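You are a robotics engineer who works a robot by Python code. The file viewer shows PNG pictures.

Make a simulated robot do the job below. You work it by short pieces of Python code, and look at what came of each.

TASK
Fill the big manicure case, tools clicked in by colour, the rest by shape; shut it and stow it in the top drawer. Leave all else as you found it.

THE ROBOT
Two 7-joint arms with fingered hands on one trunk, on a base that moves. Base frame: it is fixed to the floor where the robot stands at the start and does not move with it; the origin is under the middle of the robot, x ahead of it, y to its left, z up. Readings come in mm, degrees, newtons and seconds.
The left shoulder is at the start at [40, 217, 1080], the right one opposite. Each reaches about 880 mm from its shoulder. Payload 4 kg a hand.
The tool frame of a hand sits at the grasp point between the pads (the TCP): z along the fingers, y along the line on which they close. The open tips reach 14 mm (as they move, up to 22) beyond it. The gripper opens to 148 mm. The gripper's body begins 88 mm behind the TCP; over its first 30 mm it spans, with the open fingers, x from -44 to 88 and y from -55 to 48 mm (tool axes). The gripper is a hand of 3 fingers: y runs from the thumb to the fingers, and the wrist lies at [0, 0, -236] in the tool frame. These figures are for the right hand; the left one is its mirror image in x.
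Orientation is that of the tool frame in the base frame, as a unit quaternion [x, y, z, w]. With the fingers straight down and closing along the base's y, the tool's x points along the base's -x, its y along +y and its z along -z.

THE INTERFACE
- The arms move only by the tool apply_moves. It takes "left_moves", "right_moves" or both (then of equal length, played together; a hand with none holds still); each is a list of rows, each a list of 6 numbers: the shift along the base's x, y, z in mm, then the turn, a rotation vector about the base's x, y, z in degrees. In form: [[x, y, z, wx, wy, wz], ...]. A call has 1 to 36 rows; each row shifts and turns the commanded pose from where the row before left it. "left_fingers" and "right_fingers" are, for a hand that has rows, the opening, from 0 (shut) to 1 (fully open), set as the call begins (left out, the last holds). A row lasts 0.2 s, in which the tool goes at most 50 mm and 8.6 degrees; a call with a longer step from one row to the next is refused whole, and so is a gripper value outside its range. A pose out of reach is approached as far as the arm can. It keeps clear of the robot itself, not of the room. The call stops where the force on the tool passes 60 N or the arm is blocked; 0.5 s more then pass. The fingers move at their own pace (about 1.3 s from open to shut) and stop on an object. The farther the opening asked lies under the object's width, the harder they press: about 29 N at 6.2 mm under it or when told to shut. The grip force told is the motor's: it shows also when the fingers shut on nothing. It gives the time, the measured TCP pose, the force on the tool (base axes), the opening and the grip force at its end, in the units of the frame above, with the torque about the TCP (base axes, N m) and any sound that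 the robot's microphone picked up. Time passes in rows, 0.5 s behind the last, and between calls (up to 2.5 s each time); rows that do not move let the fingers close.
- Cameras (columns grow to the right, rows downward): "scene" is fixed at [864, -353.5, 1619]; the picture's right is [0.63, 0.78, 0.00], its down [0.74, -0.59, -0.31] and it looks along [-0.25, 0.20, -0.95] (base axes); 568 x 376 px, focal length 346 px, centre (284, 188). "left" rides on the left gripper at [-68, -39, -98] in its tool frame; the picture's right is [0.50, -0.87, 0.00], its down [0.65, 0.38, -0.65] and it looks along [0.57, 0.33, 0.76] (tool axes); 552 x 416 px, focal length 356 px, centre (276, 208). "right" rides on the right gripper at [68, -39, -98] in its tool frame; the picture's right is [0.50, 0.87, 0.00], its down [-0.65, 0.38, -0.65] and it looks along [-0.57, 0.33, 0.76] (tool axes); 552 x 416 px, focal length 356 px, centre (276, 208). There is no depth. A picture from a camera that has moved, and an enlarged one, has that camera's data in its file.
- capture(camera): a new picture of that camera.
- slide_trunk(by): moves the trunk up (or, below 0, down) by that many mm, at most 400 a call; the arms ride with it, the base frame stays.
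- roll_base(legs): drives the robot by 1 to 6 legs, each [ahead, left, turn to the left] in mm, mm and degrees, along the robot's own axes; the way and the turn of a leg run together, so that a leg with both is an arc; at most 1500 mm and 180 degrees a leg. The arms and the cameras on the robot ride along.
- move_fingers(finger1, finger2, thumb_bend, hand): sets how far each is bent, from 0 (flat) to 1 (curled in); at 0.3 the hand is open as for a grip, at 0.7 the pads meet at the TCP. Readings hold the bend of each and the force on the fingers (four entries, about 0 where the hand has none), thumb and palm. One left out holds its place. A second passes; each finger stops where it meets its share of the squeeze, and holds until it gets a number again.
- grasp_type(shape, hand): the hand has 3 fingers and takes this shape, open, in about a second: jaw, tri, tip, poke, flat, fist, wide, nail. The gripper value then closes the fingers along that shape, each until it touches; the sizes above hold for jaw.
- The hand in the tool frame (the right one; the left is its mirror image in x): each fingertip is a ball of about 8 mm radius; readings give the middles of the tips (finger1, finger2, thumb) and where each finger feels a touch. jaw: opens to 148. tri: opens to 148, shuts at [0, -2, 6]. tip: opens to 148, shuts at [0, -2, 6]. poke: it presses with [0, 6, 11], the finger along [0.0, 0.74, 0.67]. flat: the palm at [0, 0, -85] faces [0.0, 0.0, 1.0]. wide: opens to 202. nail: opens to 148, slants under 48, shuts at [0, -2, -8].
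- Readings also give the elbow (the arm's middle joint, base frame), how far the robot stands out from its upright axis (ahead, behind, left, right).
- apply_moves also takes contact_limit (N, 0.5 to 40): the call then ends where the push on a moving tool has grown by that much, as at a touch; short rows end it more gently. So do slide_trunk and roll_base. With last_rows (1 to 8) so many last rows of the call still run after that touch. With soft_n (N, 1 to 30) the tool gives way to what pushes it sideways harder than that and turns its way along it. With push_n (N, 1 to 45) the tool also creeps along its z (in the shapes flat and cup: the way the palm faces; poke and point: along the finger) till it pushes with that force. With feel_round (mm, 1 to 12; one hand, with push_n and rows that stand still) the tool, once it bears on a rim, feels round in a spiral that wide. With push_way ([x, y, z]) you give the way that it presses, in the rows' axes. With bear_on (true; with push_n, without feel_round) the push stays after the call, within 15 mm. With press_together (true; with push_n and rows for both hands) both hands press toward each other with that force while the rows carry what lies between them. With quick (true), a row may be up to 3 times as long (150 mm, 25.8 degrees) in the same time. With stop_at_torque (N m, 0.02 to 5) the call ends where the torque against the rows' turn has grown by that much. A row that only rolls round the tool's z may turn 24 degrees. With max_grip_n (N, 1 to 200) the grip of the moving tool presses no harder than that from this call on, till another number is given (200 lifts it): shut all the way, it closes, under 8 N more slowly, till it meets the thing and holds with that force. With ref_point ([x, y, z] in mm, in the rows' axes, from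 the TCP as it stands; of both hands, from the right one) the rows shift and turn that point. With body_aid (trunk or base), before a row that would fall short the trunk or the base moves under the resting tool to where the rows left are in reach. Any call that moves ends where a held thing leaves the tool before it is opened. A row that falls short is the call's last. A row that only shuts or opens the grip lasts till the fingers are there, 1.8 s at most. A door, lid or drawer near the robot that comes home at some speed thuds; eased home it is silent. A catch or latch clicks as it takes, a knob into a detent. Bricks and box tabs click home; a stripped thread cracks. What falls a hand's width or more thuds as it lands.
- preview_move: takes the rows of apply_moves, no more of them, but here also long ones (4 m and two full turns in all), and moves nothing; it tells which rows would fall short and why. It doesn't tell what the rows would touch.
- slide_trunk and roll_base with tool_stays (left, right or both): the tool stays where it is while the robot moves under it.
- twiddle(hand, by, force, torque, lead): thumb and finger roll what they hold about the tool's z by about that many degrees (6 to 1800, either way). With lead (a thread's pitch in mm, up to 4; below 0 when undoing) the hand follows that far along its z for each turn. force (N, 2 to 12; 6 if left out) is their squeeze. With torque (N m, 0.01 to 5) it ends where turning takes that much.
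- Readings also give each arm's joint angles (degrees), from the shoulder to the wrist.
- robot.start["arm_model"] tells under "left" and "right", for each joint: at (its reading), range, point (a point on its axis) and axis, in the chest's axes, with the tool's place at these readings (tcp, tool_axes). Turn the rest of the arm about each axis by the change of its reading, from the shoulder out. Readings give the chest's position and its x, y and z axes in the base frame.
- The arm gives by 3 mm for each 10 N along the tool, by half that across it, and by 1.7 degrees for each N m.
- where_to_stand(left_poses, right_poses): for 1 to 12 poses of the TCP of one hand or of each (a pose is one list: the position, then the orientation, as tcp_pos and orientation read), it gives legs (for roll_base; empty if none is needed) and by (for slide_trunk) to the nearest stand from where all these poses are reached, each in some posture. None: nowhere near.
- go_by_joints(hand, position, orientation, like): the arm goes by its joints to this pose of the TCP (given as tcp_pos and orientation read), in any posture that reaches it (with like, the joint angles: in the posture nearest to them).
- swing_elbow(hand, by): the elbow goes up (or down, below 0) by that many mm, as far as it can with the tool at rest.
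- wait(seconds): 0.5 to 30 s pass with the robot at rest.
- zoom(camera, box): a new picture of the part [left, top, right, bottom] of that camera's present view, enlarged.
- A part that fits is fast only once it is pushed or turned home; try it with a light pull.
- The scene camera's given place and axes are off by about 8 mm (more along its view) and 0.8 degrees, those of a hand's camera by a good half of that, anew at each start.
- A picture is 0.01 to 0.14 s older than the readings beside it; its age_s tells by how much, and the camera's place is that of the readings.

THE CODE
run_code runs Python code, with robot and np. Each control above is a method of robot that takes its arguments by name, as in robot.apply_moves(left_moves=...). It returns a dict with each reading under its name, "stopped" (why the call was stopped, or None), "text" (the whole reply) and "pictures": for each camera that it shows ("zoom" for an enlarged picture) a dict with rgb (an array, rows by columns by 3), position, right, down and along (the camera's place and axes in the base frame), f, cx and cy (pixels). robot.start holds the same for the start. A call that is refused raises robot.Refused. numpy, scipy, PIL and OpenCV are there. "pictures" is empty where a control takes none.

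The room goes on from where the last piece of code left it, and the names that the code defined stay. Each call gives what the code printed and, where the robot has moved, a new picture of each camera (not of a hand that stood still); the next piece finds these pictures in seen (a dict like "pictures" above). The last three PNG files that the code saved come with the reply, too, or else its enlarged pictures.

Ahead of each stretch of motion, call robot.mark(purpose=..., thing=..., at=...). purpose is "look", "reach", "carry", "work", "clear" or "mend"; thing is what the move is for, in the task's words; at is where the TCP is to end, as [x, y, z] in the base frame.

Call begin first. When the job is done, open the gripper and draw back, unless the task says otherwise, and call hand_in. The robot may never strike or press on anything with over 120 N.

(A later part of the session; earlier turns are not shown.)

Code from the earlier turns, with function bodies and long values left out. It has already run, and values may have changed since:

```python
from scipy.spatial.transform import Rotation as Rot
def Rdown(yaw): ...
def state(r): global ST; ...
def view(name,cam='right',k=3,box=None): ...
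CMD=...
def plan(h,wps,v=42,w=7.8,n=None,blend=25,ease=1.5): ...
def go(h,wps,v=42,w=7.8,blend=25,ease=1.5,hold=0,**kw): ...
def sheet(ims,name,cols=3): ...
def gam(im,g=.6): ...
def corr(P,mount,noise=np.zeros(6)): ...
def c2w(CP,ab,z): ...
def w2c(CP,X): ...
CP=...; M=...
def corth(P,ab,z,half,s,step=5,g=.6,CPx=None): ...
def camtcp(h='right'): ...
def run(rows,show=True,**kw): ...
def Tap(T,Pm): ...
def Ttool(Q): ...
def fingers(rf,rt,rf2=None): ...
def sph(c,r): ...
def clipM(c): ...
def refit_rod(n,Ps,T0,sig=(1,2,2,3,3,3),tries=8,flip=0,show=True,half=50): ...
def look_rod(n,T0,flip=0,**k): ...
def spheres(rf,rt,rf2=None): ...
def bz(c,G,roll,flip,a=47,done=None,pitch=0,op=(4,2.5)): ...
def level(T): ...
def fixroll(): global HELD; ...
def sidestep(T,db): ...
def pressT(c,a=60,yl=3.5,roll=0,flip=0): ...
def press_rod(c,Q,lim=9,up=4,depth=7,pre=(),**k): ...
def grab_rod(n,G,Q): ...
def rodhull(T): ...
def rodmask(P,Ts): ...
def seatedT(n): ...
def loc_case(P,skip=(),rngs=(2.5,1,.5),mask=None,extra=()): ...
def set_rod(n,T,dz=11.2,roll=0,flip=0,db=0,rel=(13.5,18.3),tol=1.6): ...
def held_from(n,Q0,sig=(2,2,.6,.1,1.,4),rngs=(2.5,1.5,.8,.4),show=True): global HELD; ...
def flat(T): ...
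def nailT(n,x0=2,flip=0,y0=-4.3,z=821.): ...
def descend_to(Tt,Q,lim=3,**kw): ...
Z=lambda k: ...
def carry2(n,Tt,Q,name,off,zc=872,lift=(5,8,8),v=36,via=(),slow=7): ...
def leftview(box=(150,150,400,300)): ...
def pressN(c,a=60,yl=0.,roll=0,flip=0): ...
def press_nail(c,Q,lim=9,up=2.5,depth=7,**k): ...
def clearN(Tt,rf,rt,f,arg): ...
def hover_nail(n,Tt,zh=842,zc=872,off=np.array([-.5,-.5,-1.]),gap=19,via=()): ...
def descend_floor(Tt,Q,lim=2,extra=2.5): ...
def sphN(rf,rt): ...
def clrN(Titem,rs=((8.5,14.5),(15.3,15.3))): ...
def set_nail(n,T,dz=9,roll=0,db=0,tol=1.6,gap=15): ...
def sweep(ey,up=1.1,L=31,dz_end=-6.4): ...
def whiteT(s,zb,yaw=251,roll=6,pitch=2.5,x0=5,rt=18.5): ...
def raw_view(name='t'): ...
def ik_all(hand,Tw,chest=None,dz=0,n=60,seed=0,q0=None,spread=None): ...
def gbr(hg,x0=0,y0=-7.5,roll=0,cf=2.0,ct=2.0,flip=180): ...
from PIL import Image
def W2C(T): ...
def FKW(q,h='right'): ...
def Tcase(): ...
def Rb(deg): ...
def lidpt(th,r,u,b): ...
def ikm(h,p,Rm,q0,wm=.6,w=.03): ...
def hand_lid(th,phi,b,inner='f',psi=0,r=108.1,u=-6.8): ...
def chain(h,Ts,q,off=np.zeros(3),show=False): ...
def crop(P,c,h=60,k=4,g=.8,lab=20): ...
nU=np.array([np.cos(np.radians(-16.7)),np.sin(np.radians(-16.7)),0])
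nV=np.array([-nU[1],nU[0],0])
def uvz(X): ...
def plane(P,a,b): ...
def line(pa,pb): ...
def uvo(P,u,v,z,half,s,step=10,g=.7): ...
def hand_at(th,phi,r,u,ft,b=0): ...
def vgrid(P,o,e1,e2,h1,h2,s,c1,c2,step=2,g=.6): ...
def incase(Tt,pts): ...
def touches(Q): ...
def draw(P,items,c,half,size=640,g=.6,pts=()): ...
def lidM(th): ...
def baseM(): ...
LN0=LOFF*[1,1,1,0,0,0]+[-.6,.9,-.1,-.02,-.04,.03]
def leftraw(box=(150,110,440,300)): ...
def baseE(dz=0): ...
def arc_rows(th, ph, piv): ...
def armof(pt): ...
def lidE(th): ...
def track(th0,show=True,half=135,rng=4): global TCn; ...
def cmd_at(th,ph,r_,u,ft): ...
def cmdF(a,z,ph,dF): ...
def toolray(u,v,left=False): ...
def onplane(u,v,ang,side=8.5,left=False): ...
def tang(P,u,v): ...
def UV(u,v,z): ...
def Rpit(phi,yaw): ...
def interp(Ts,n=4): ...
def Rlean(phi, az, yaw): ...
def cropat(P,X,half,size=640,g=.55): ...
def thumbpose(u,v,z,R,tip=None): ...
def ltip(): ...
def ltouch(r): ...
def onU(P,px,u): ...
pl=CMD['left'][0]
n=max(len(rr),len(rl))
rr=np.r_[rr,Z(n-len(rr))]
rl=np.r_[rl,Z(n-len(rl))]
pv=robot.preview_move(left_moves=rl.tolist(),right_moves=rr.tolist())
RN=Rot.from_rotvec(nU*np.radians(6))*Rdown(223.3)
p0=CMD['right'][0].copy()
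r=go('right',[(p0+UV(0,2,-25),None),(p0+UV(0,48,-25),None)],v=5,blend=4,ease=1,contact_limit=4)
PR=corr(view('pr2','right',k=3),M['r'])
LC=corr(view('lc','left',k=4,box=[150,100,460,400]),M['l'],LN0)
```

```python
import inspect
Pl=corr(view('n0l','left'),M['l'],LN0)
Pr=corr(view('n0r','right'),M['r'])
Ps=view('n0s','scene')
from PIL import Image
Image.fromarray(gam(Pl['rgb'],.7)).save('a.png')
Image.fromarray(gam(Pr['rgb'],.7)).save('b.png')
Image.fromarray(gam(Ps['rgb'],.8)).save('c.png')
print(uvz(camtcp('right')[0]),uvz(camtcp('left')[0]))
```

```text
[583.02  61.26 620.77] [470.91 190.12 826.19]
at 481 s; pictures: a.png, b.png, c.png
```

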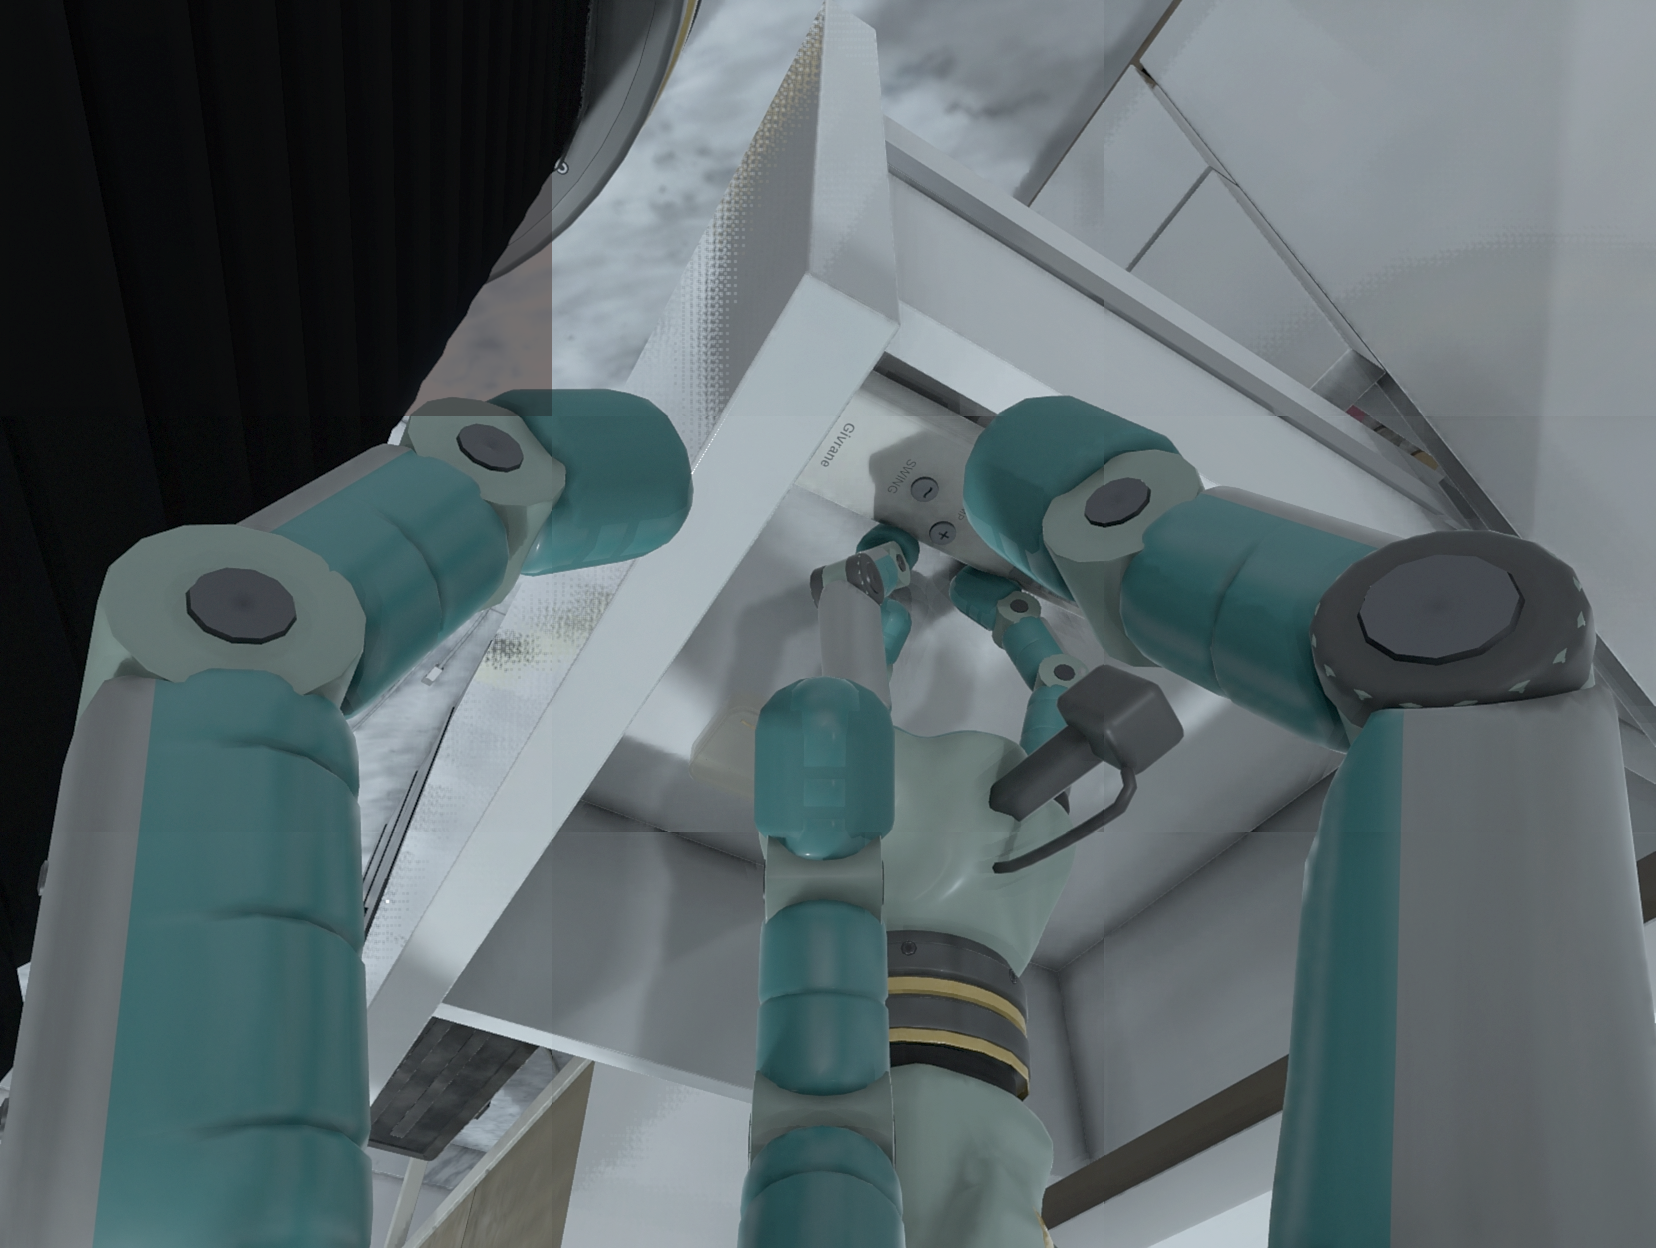

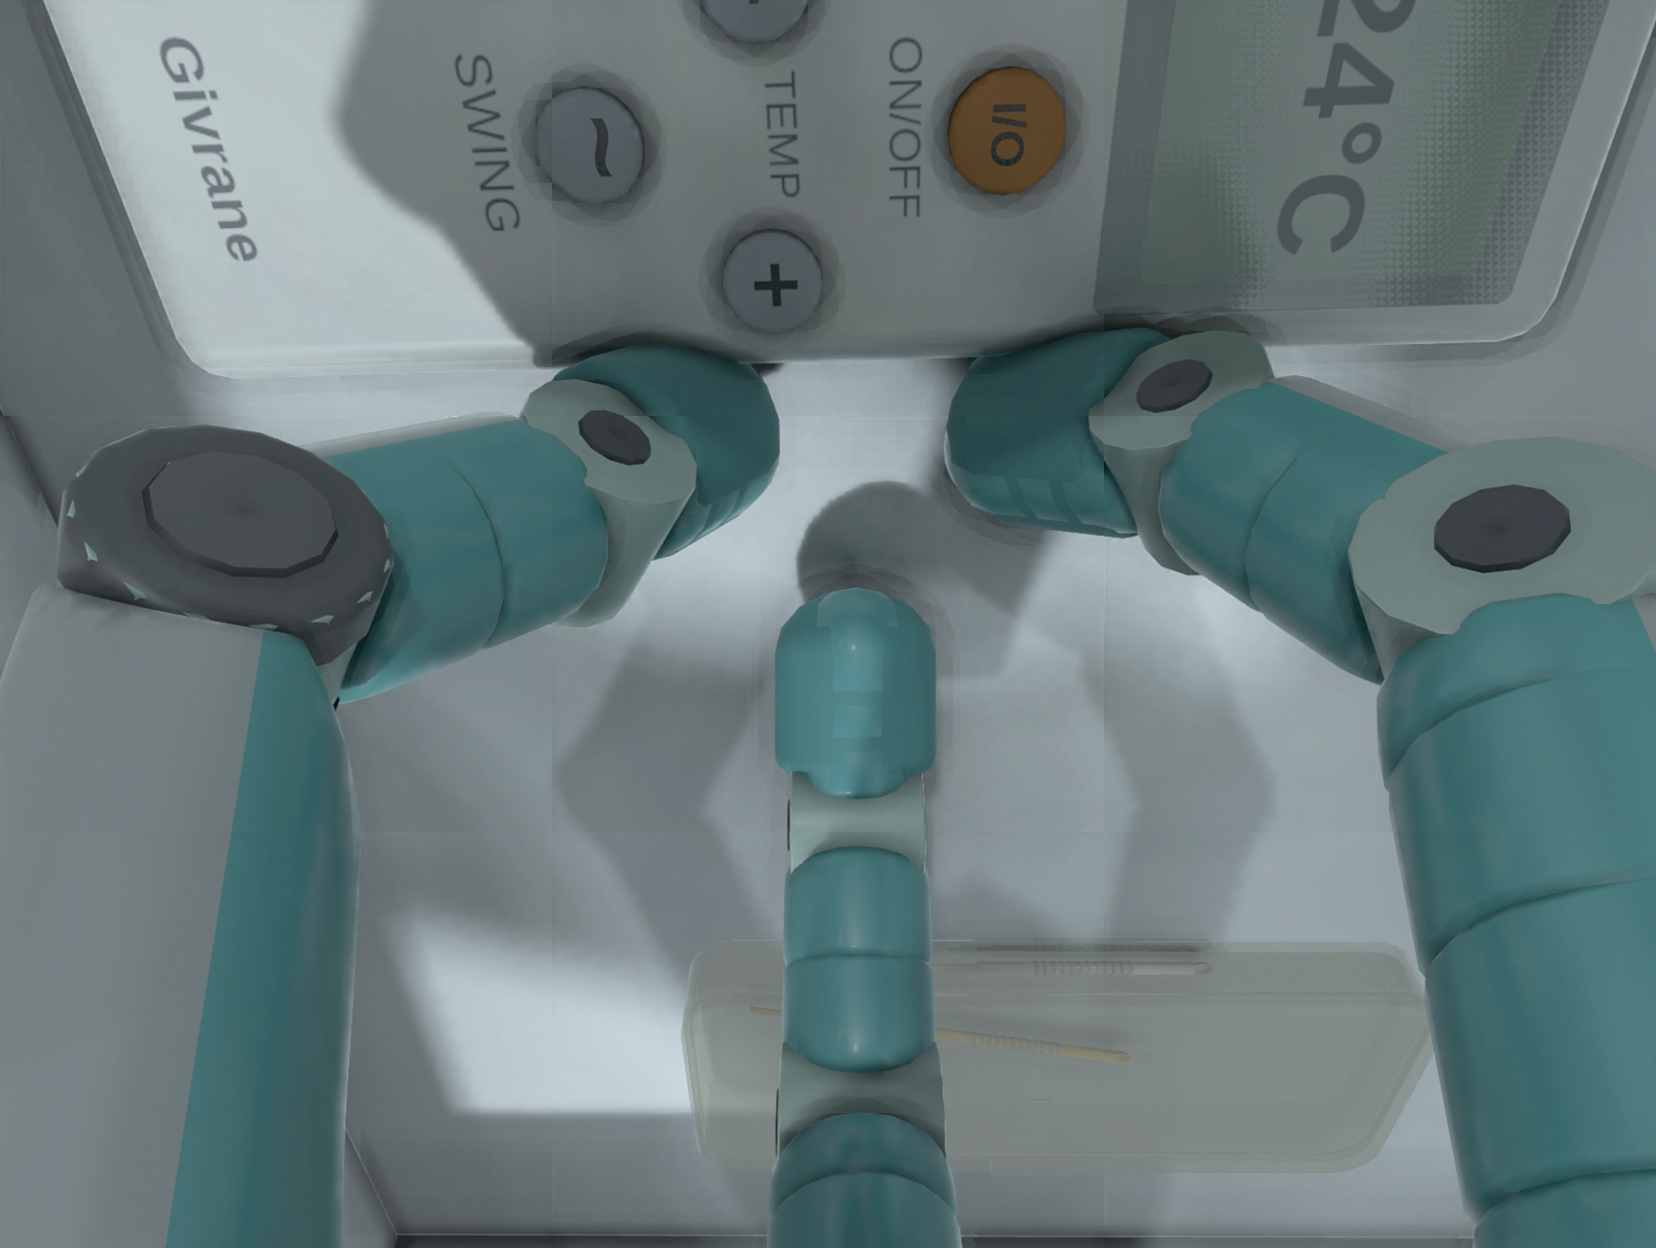

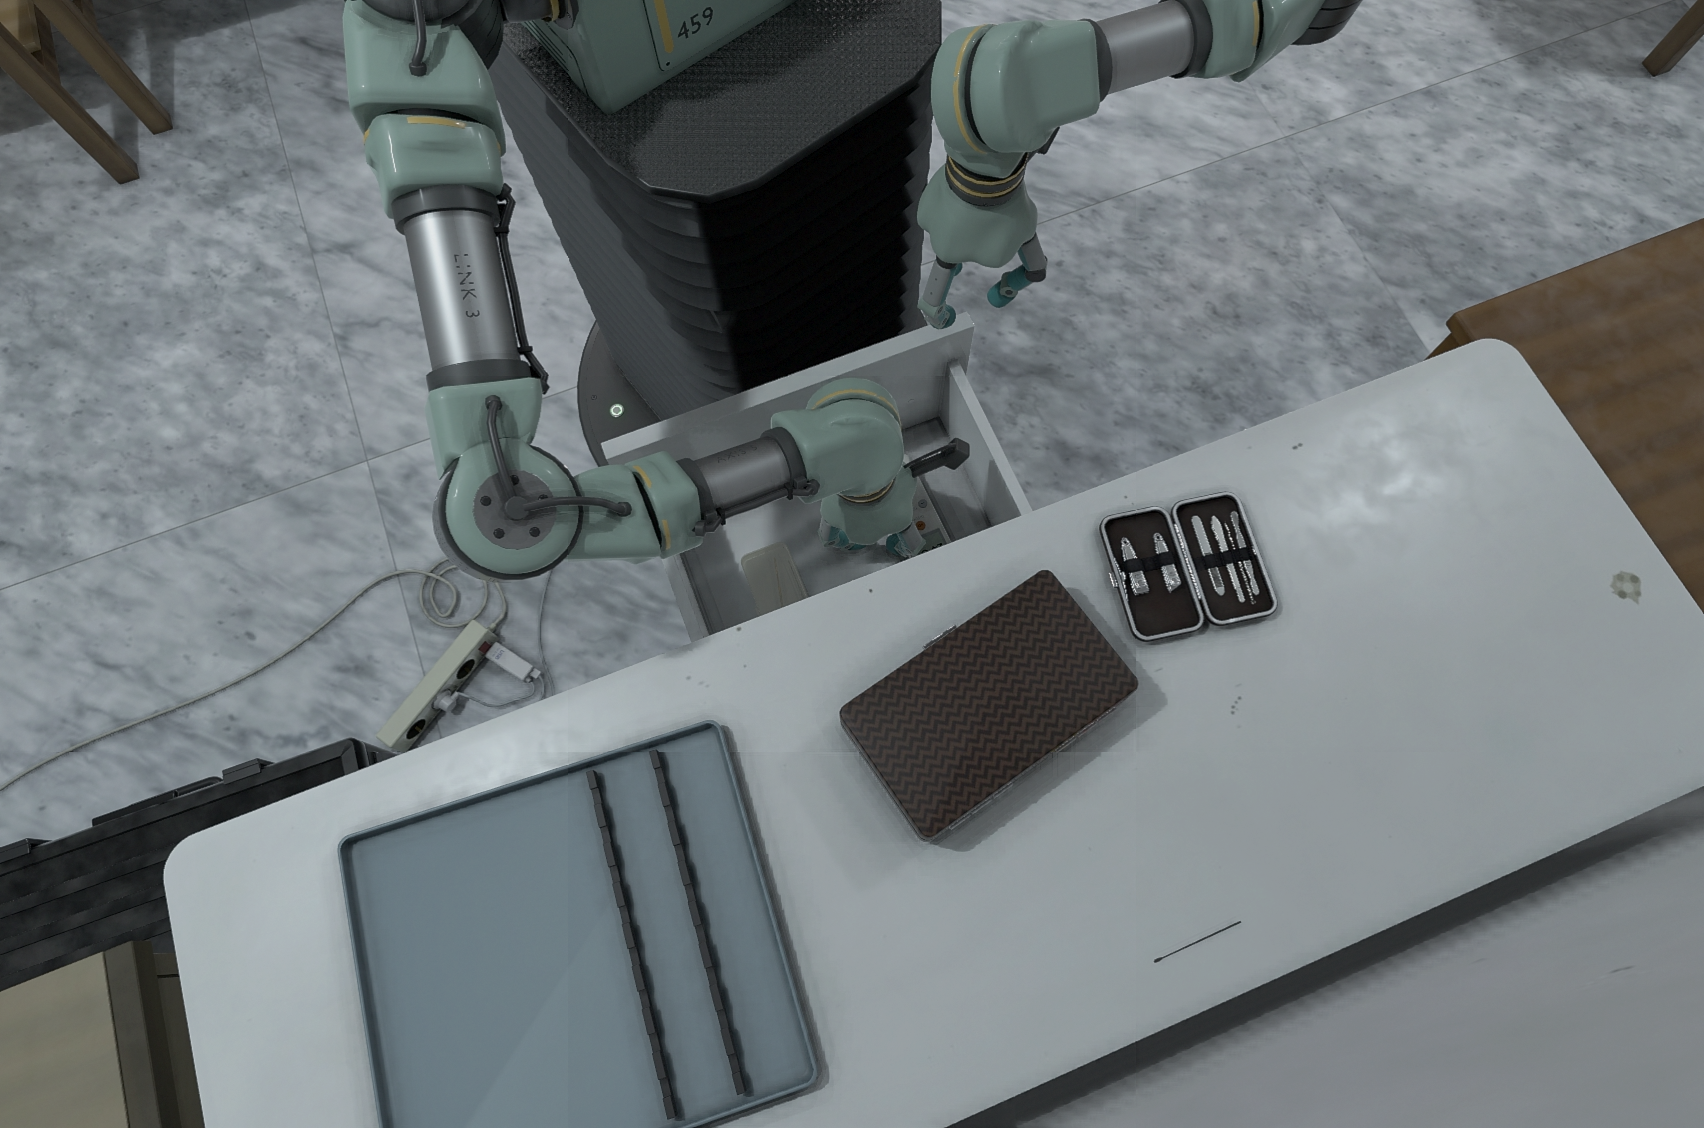

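```python
im1=uvo(Pr,620,0,614.5,(110,150),4,10)
im2=uvo(Pr,620,0,603,(110,150),4,10)
Image.fromarray(im1).save('a.png');Image.fromarray(im2).save('b.png')
print([uvz(t) for t in np.array(ST['right_fingertips'])])
```

```text
[array([13.11, 14.06,  6.6 ]), array([-19.67,   4.33,   6.  ]), array([  5.3, -19.4,   5.6])]
at 481 s; pictures: a.png, b.png
```

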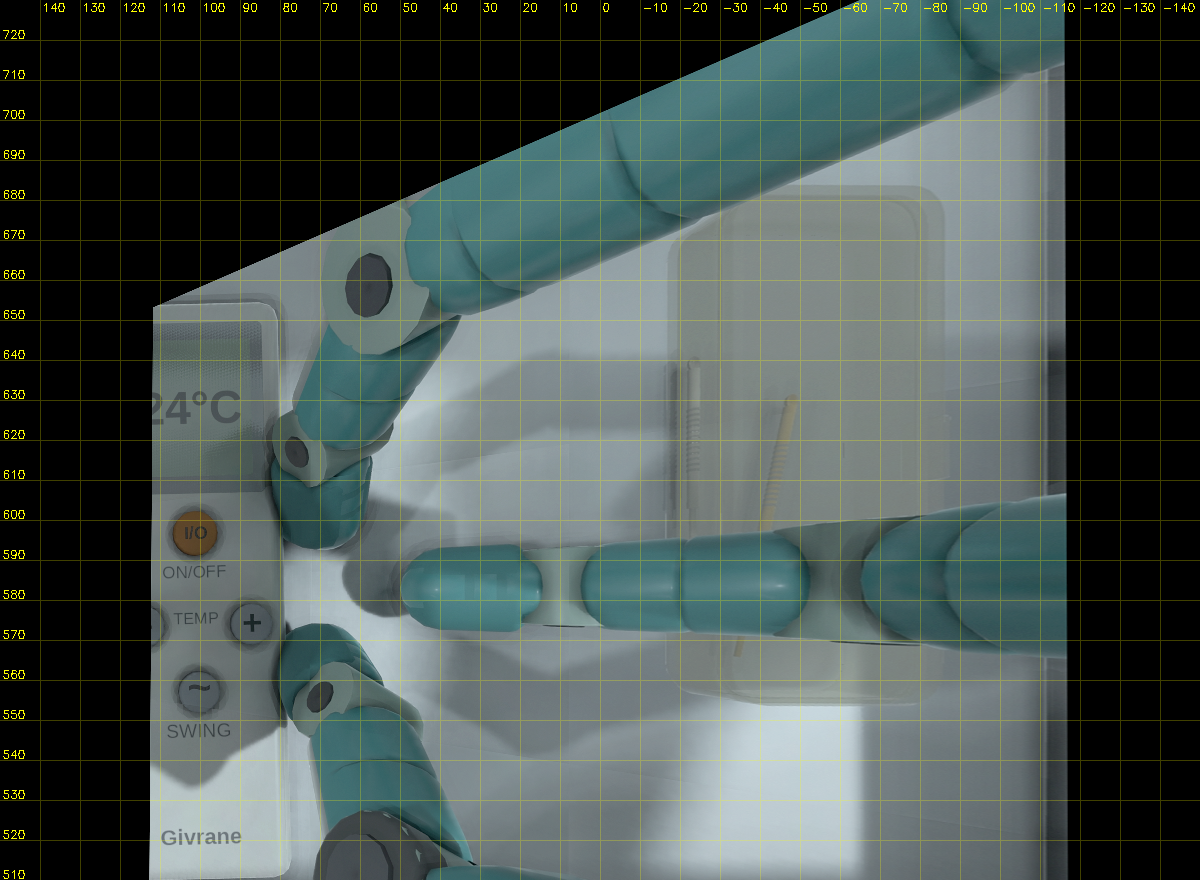

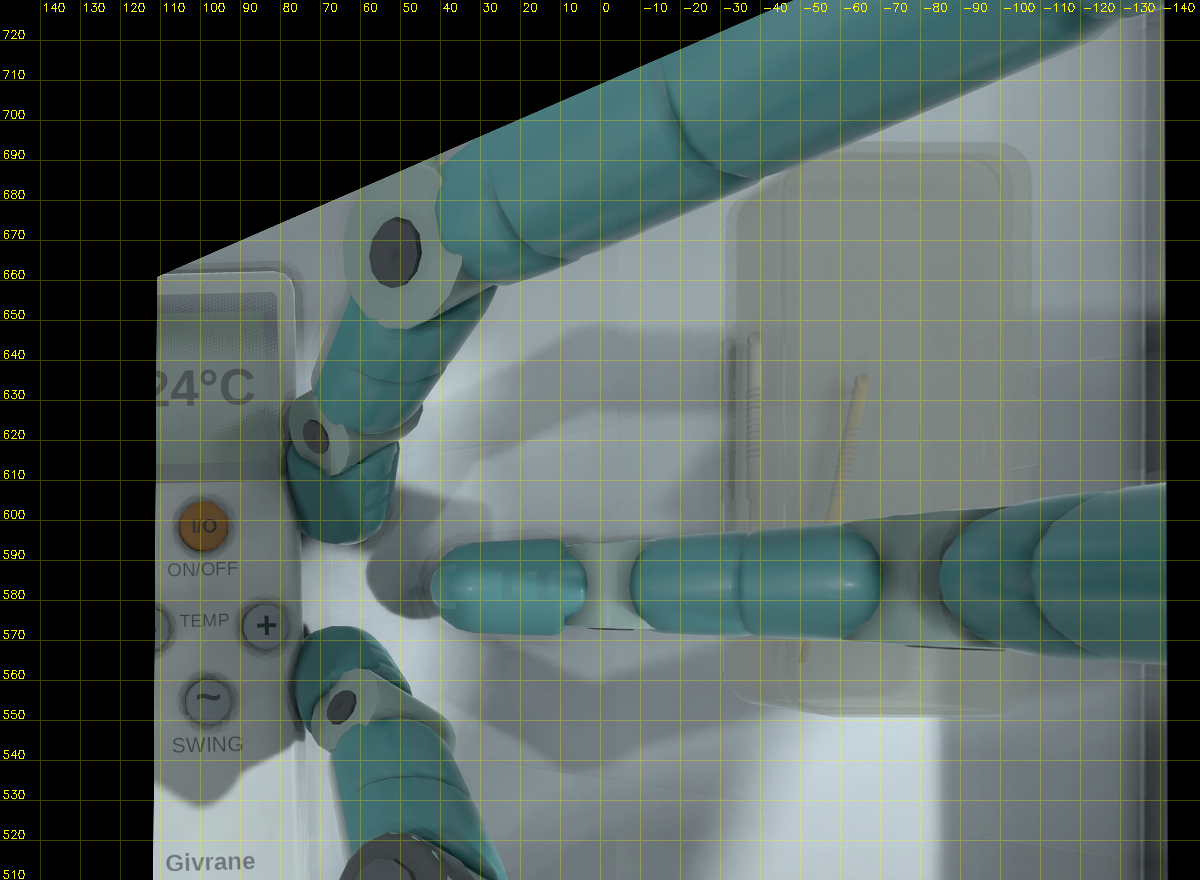

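```python
robot.mark(purpose='reach',thing='needle box in the top drawer',at=UV(620,8,622.5).tolist())
RN=CMD['right'][1]
wps=[(UV(600,40,623),RN),(UV(620,20,622.5),RN),(UV(620,8,622.5),RN)]
rows=plan('right',wps,v=20,blend=10)
print(robot.preview_move(right_moves=np.r_[rows,[np.r_[-nV*44,0,0,0]]].tolist())['text'])
r=run({'right':rows})
robot.mark(purpose='work',thing='needle box in the top drawer',at=UV(620,-34,622.5).tolist())
r=go('right',[(UV(620,-33,622.5),RN)],v=5,contact_limit=4)
Pr=corr(view('n1r','right'),M['r'])
print(uvz(camtcp('right')[0]),ST['right_joint_angles'] if 'right_joint_angles' in ST else '')
sheet([uvo(Pr,620,-60,614.5,(100,110),4,10),uvo(Pr,620,-60,603,(100,110),4,10)],'a.png',2)
```

```text
every row is in reach
right fingertips at the last pose, as now bent (base frame): [[602.0, -207.0, 617.0], [577.0, -230.0, 614.0], [569.0, -197.0, 617.0]]
right t 482.7 tcp [ 595.68 -168.57  619.99] err [-0.47  1.93 -2.51] rot [ 0.09  0.13 -0.18] F [-1.5, 0.4, 0.1] gap 22.8 grip 0.2 stopped None
   tips [[16.6, 9.7, 6.6], [-17.6, 9.8, 6.0], [-0.5, -20.1, 5.6]] ff [0.0, 0.0, 0.0, 0.1, 0.1, 0.1]
right t 485.1 tcp [ 583.94 -207.46  621.73] err [-0.42  2.31 -0.77] rot [ 0.09  0.25 -0.19] F [0.4, 0.1, 0.9] gap 23.1 grip 0.3 stopped None
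   tips [[16.6, 9.7, 6.6], [-17.6, 9.8, 6.0], [-0.5, -20.1, 5.6]] ff [0.1, 0.2, 0.0, 0.0, 0.0, 0.0]
[618.93 -30.9  621.73]
at 485 s; pictures: scene, right, a.png
```

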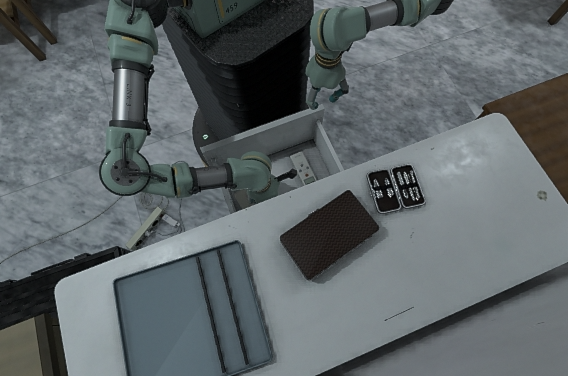

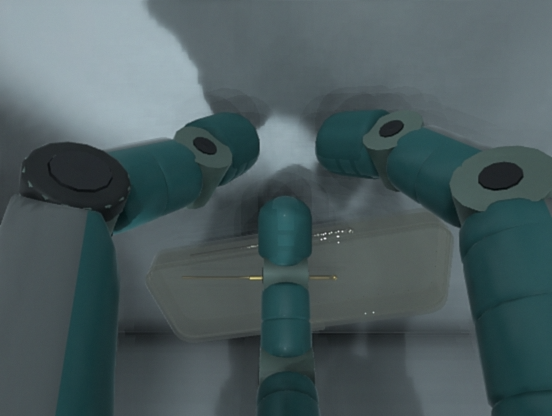

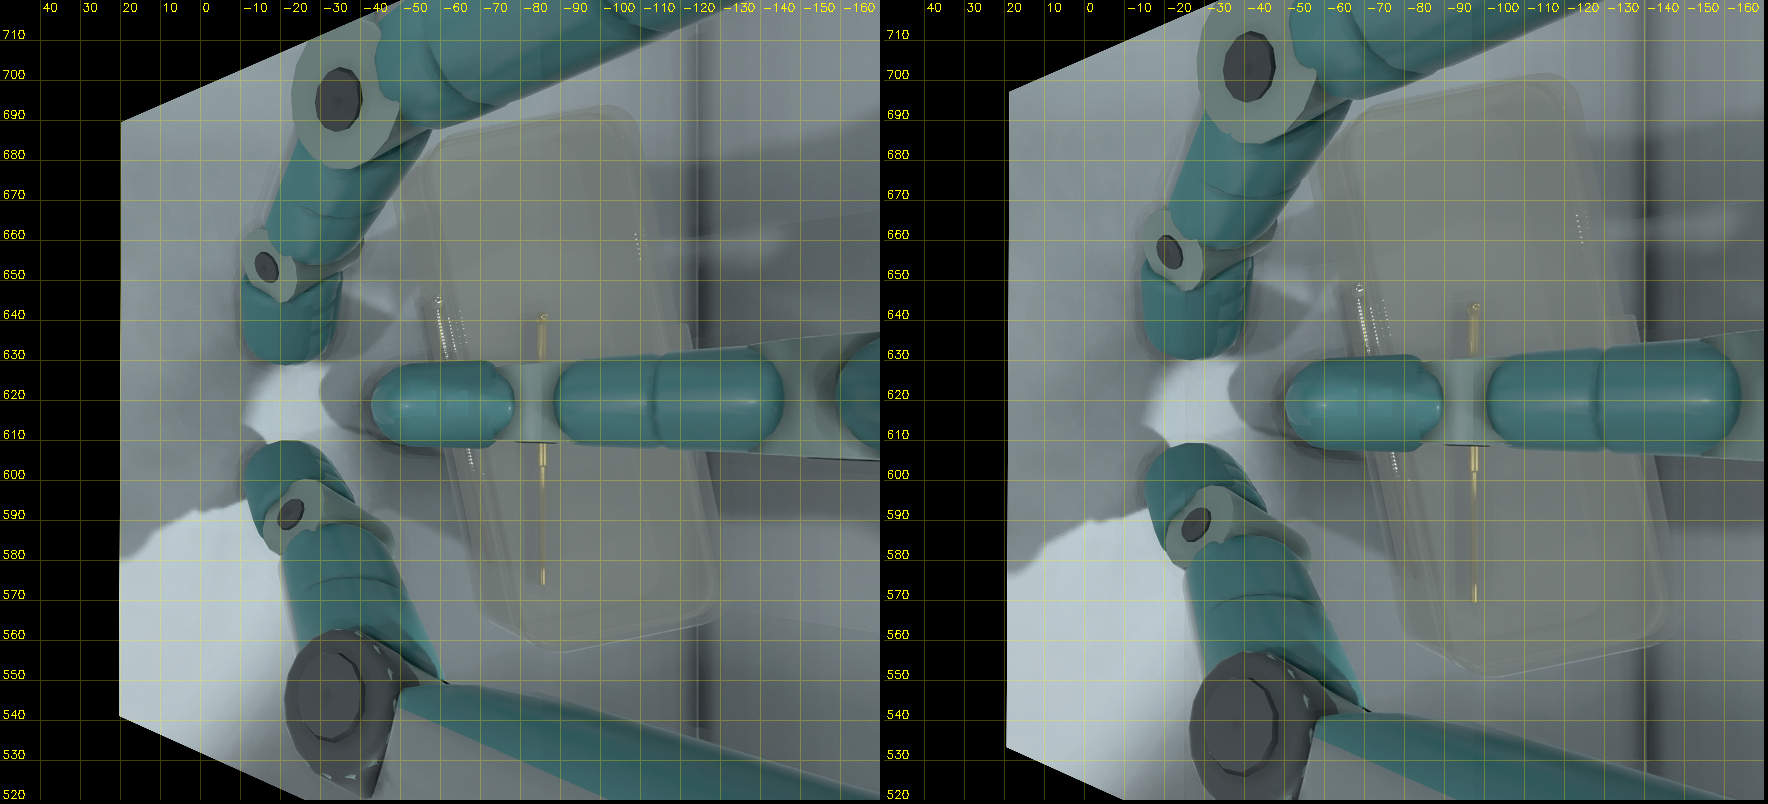

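```python
RG=Rdown(176.2)
pg=c2w(CP,[-59,66],0)[0]
hov=pg+[0,0,885]
print(pg,uvz(pg))
wps1=[(UV(618,-22,626),RN),(UV(610,-15,700),RN),(UV(612,0,790),Rdown(220)),(UV(632,18,862),Rdown(208))]
wps2=[(UV(700,55,900),Rdown(195)),(hov+[0,0,12],RG),(hov,RG)]
rows=plan('right',wps1+wps2,v=40,blend=30)
pv=robot.preview_move(right_moves=rows.tolist());print(pv['text'])
P=CMD['right'][0]+np.cumsum(rows[:,:3],0)
print(np.array([uvz(p) for p in P]).round(0))
```

```text
[ 806.95 -122.52    0.  ] [808.13 114.53   0.  ]
every row is in reach
right fingertips at the last pose, as now bent (base frame): [[822.0, -133.0, 878.0], [788.0, -130.0, 878.0], [807.0, -102.0, 878.0]]
[[618. -22. 628.]
 [614. -19. 662.]
 [611. -15. 699.]
 [611.  -9. 736.]
 [612.  -3. 773.]
 [618.   5. 809.]
 [628.  14. 844.]
 [649.  27. 871.]
 [679.  43. 888.]
 [710.  61. 898.]
 [743.  79. 899.]
 [776.  97. 898.]
 [806. 113. 897.]
 [808. 115. 885.]]
at 485 s; pictures: scene
```

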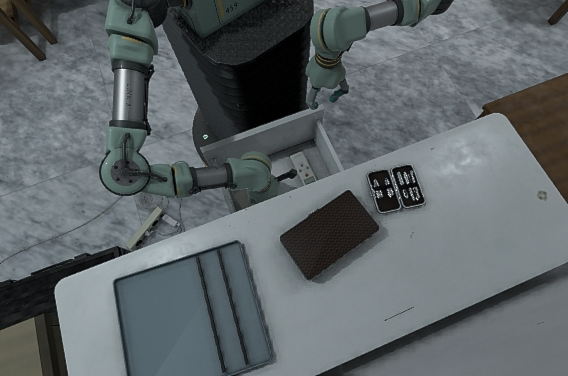

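```python
robot.mark(purpose='clear',thing='needle box in the top drawer',at=UV(612,-18,660).tolist())
r=go('right',[(UV(618,-23,626),RN),(UV(612,-18,660),RN)],v=22,blend=6)
robot.mark(purpose='reach',thing='big manicure case',at=hov.tolist())
wps=[(UV(604,-10,720),RN),(UV(604,0,800),Rdown(220)),(UV(622,16,868),Rdown(208)),(UV(700,55,900),Rdown(195)),(hov+[0,0,12],RG),(hov,RG)]
r=go('right',wps,v=40,blend=30,right_fingers=2*(52-8)/148)
r=fingers(88,None)
Pr=corr(view('g0r','right'),M['r']);Pl=corr(view('g0l','left'),M['l'],LN0);Ps=view('g0s','scene')
Image.fromarray(gam(Pr['rgb'],.6)).save('a.png')
sheet([uvo(Pl,620,0,603,(130,180),3,10),uvo(Ps,620,0,603,(130,180),3,10)],'b.png',2)
```

```text
right t 486.4 tcp [ 580.91 -192.36  659.09] err [-0.1   0.75 -0.91] rot [ 0.08  0.13 -0.24] F [-0.3, 0.2, -0.2] gap 23.1 grip 0.1 stopped None
   tips [[16.6, 9.7, 6.6], [-17.6, 9.8, 6.0], [-0.5, -20.1, 5.6]] ff [0.1, 0.0, 0.1, 0.0, 0.1, 0.0]
right t 490.3 tcp [ 806.54 -118.98  883.97] err [-0.41  3.54 -1.03] rot [-0.01  0.29 -0.04] F [-0.4, 0.5, 0.1] gap 87.8 grip 0.1 stopped None
   tips [[44.8, 25.7, 6.0], [-44.9, 26.1, 6.3], [0.1, -51.1, 5.8]] ff [0.0, 0.0, 0.0, 0.1, 0.0, 0.0]
right t 491.7 tcp [ 806.53 -119.21  883.85] err [-0.42  3.31 -1.15] rot [-0.    0.29 -0.08] F [-0.29, -0.06, 0.02] gap 105.8 grip 0.0 stopped None
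   tips [[75.2, 43.0, 3.8], [-73.9, 42.3, 4.0], [0.1, -51.1, 5.8]] ff [0.1, 0.1, 0.0, 0.0, 0.0, 0.1]
at 492 s; pictures: scene, right, a.png
```

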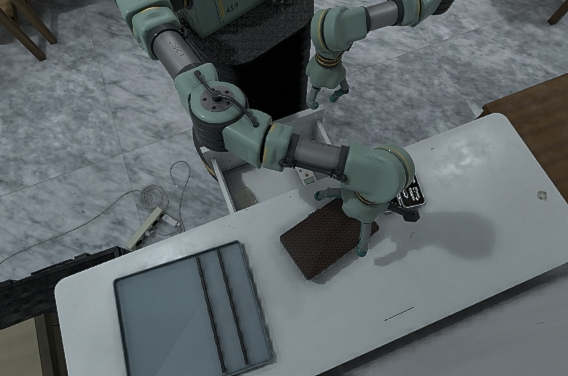

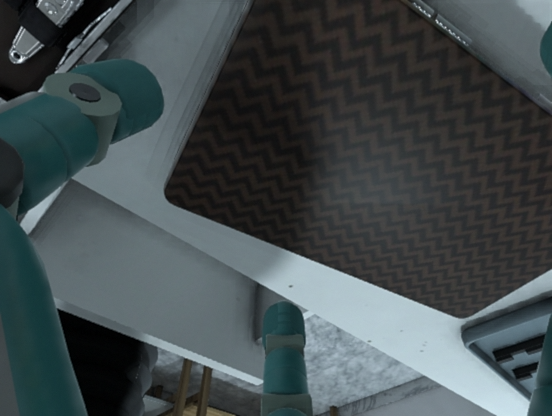

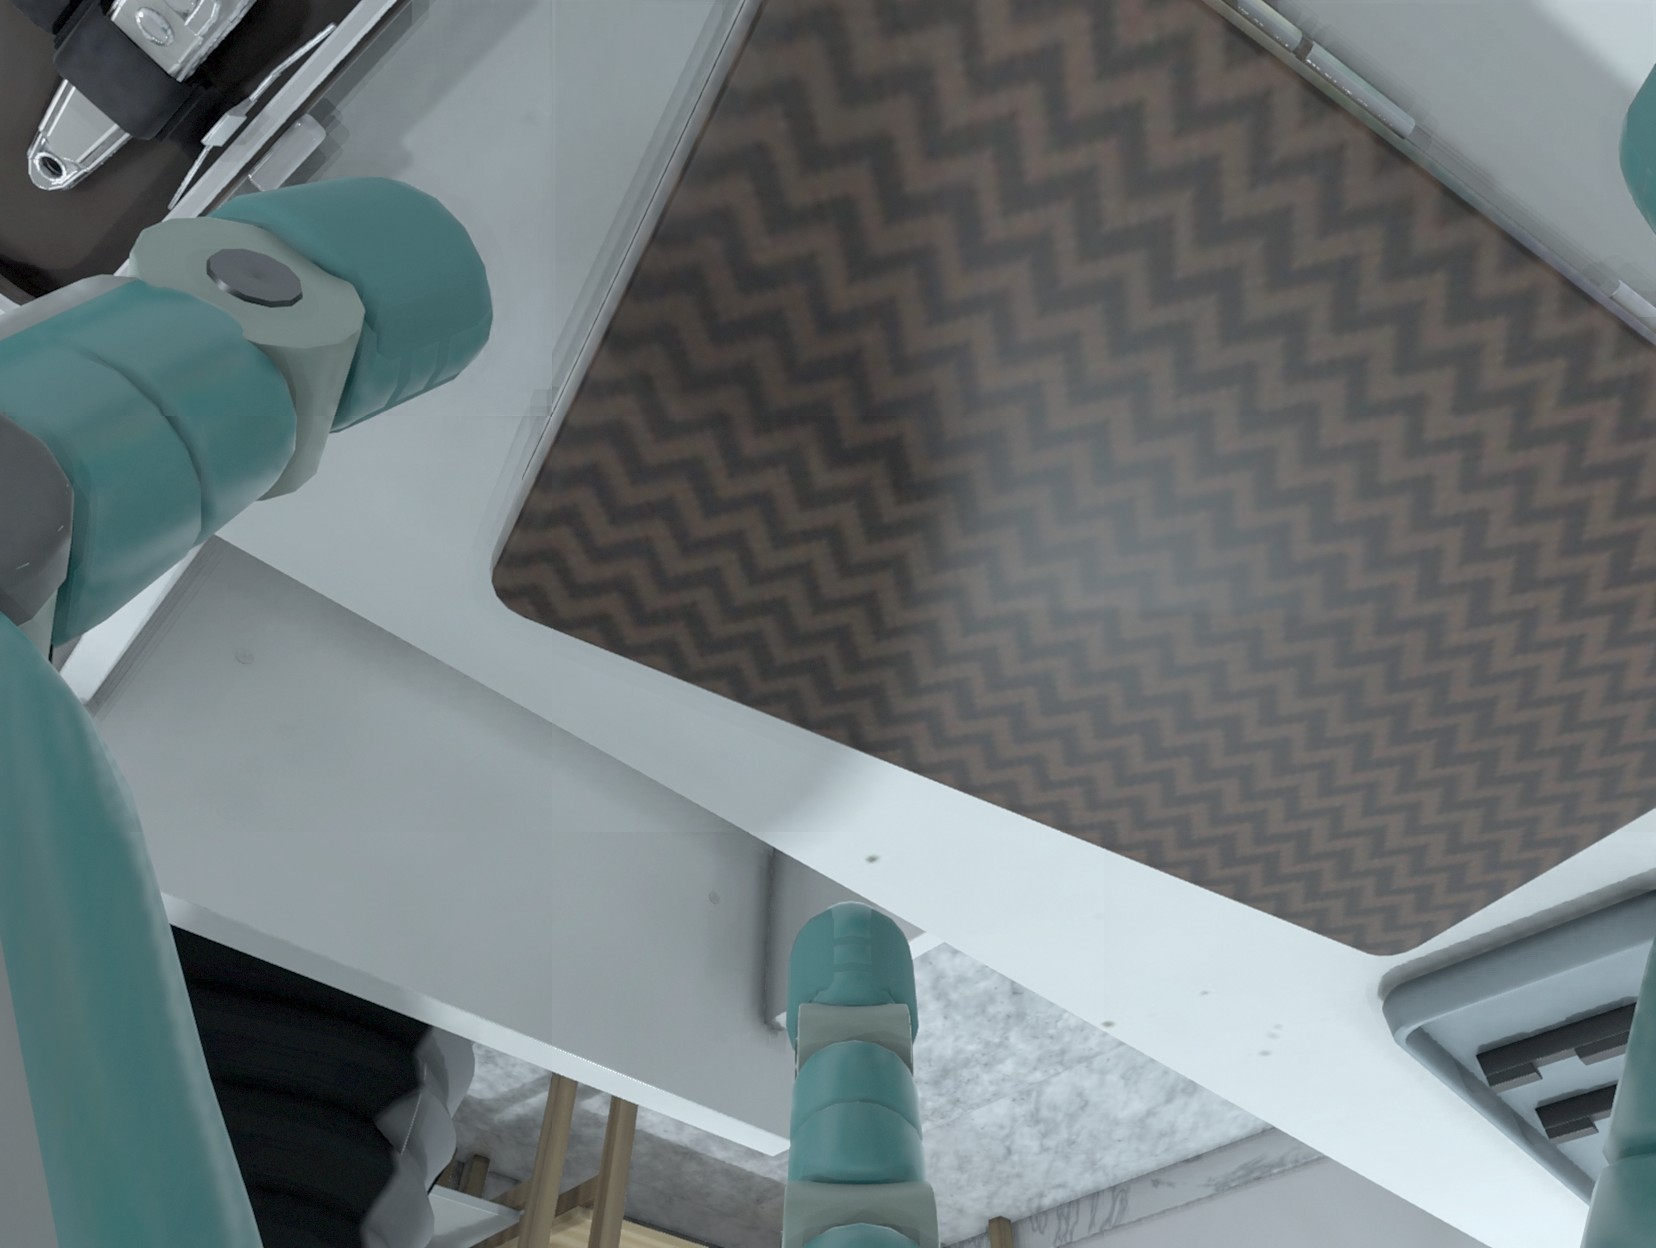

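```python
p,R=camtcp('right')
tips=p+R.apply(np.array(ST['right_fingertips']))
print(w2c(CP,tips),tips[:,2], w2c(CP,p))
im=corth(Pr,(-59,30),854,(90,110),4) if False else None
sheet([uvo(Pl,620,0,603,(130,180),3,10),uvo(Ps,620,0,603,(130,180),3,10)],'b2.png',2)
Image.fromarray(gam(Ps['rgb'][350:950,600:1350],.7)).resize((1500,1200)).save('c.png')
```

```text
[[  15.48   26.16]
 [-133.62   27.08]
 [ -59.5   120.37]] [879.7  880.24 878.03] [[-59.64  69.27]]
at 492 s; pictures: c.png
```

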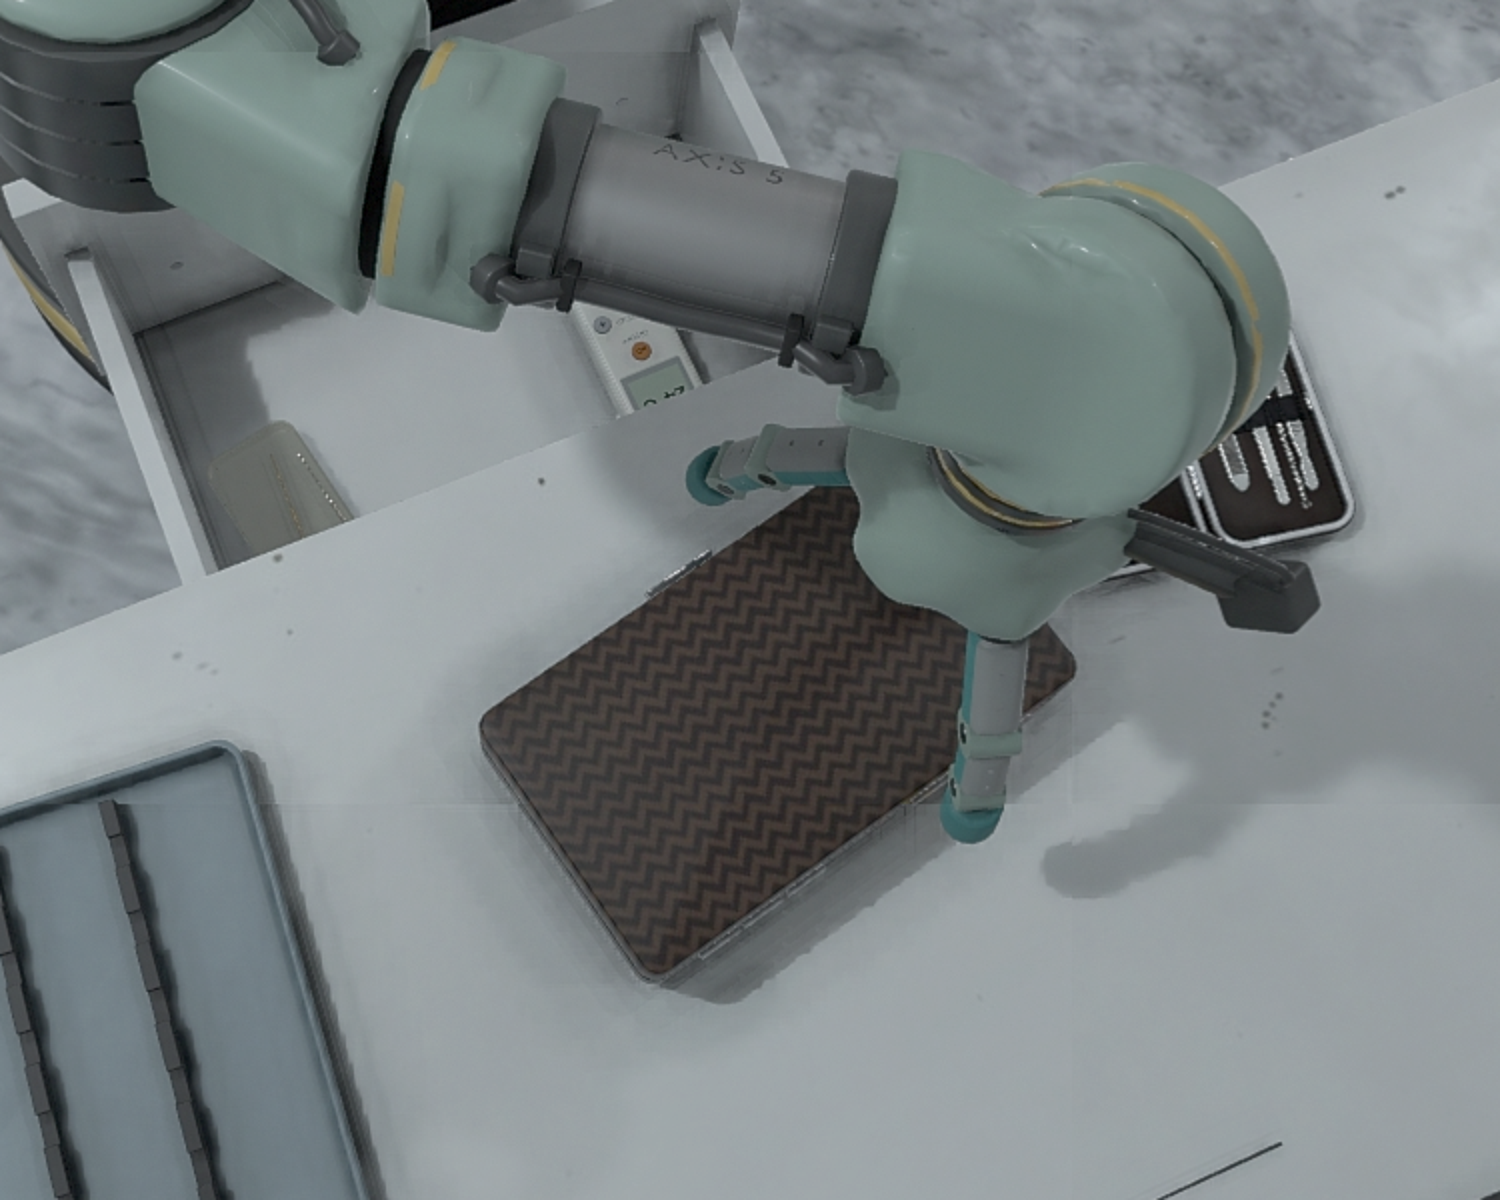

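```python
im=corth(Pr,(-59,30),854,(80,110),5,step=10)
Image.fromarray(im).save('a.png')
im=corth(Pr,(-59,60),833,(80,110),5,step=10)
Image.fromarray(im).save('b.png')
Image.fromarray(uvo(Pl,620,0,603,(130,180),4,10,g=.8)).save('c.png')
```

```text
at 492 s; pictures: a.png, b.png, c.png
```

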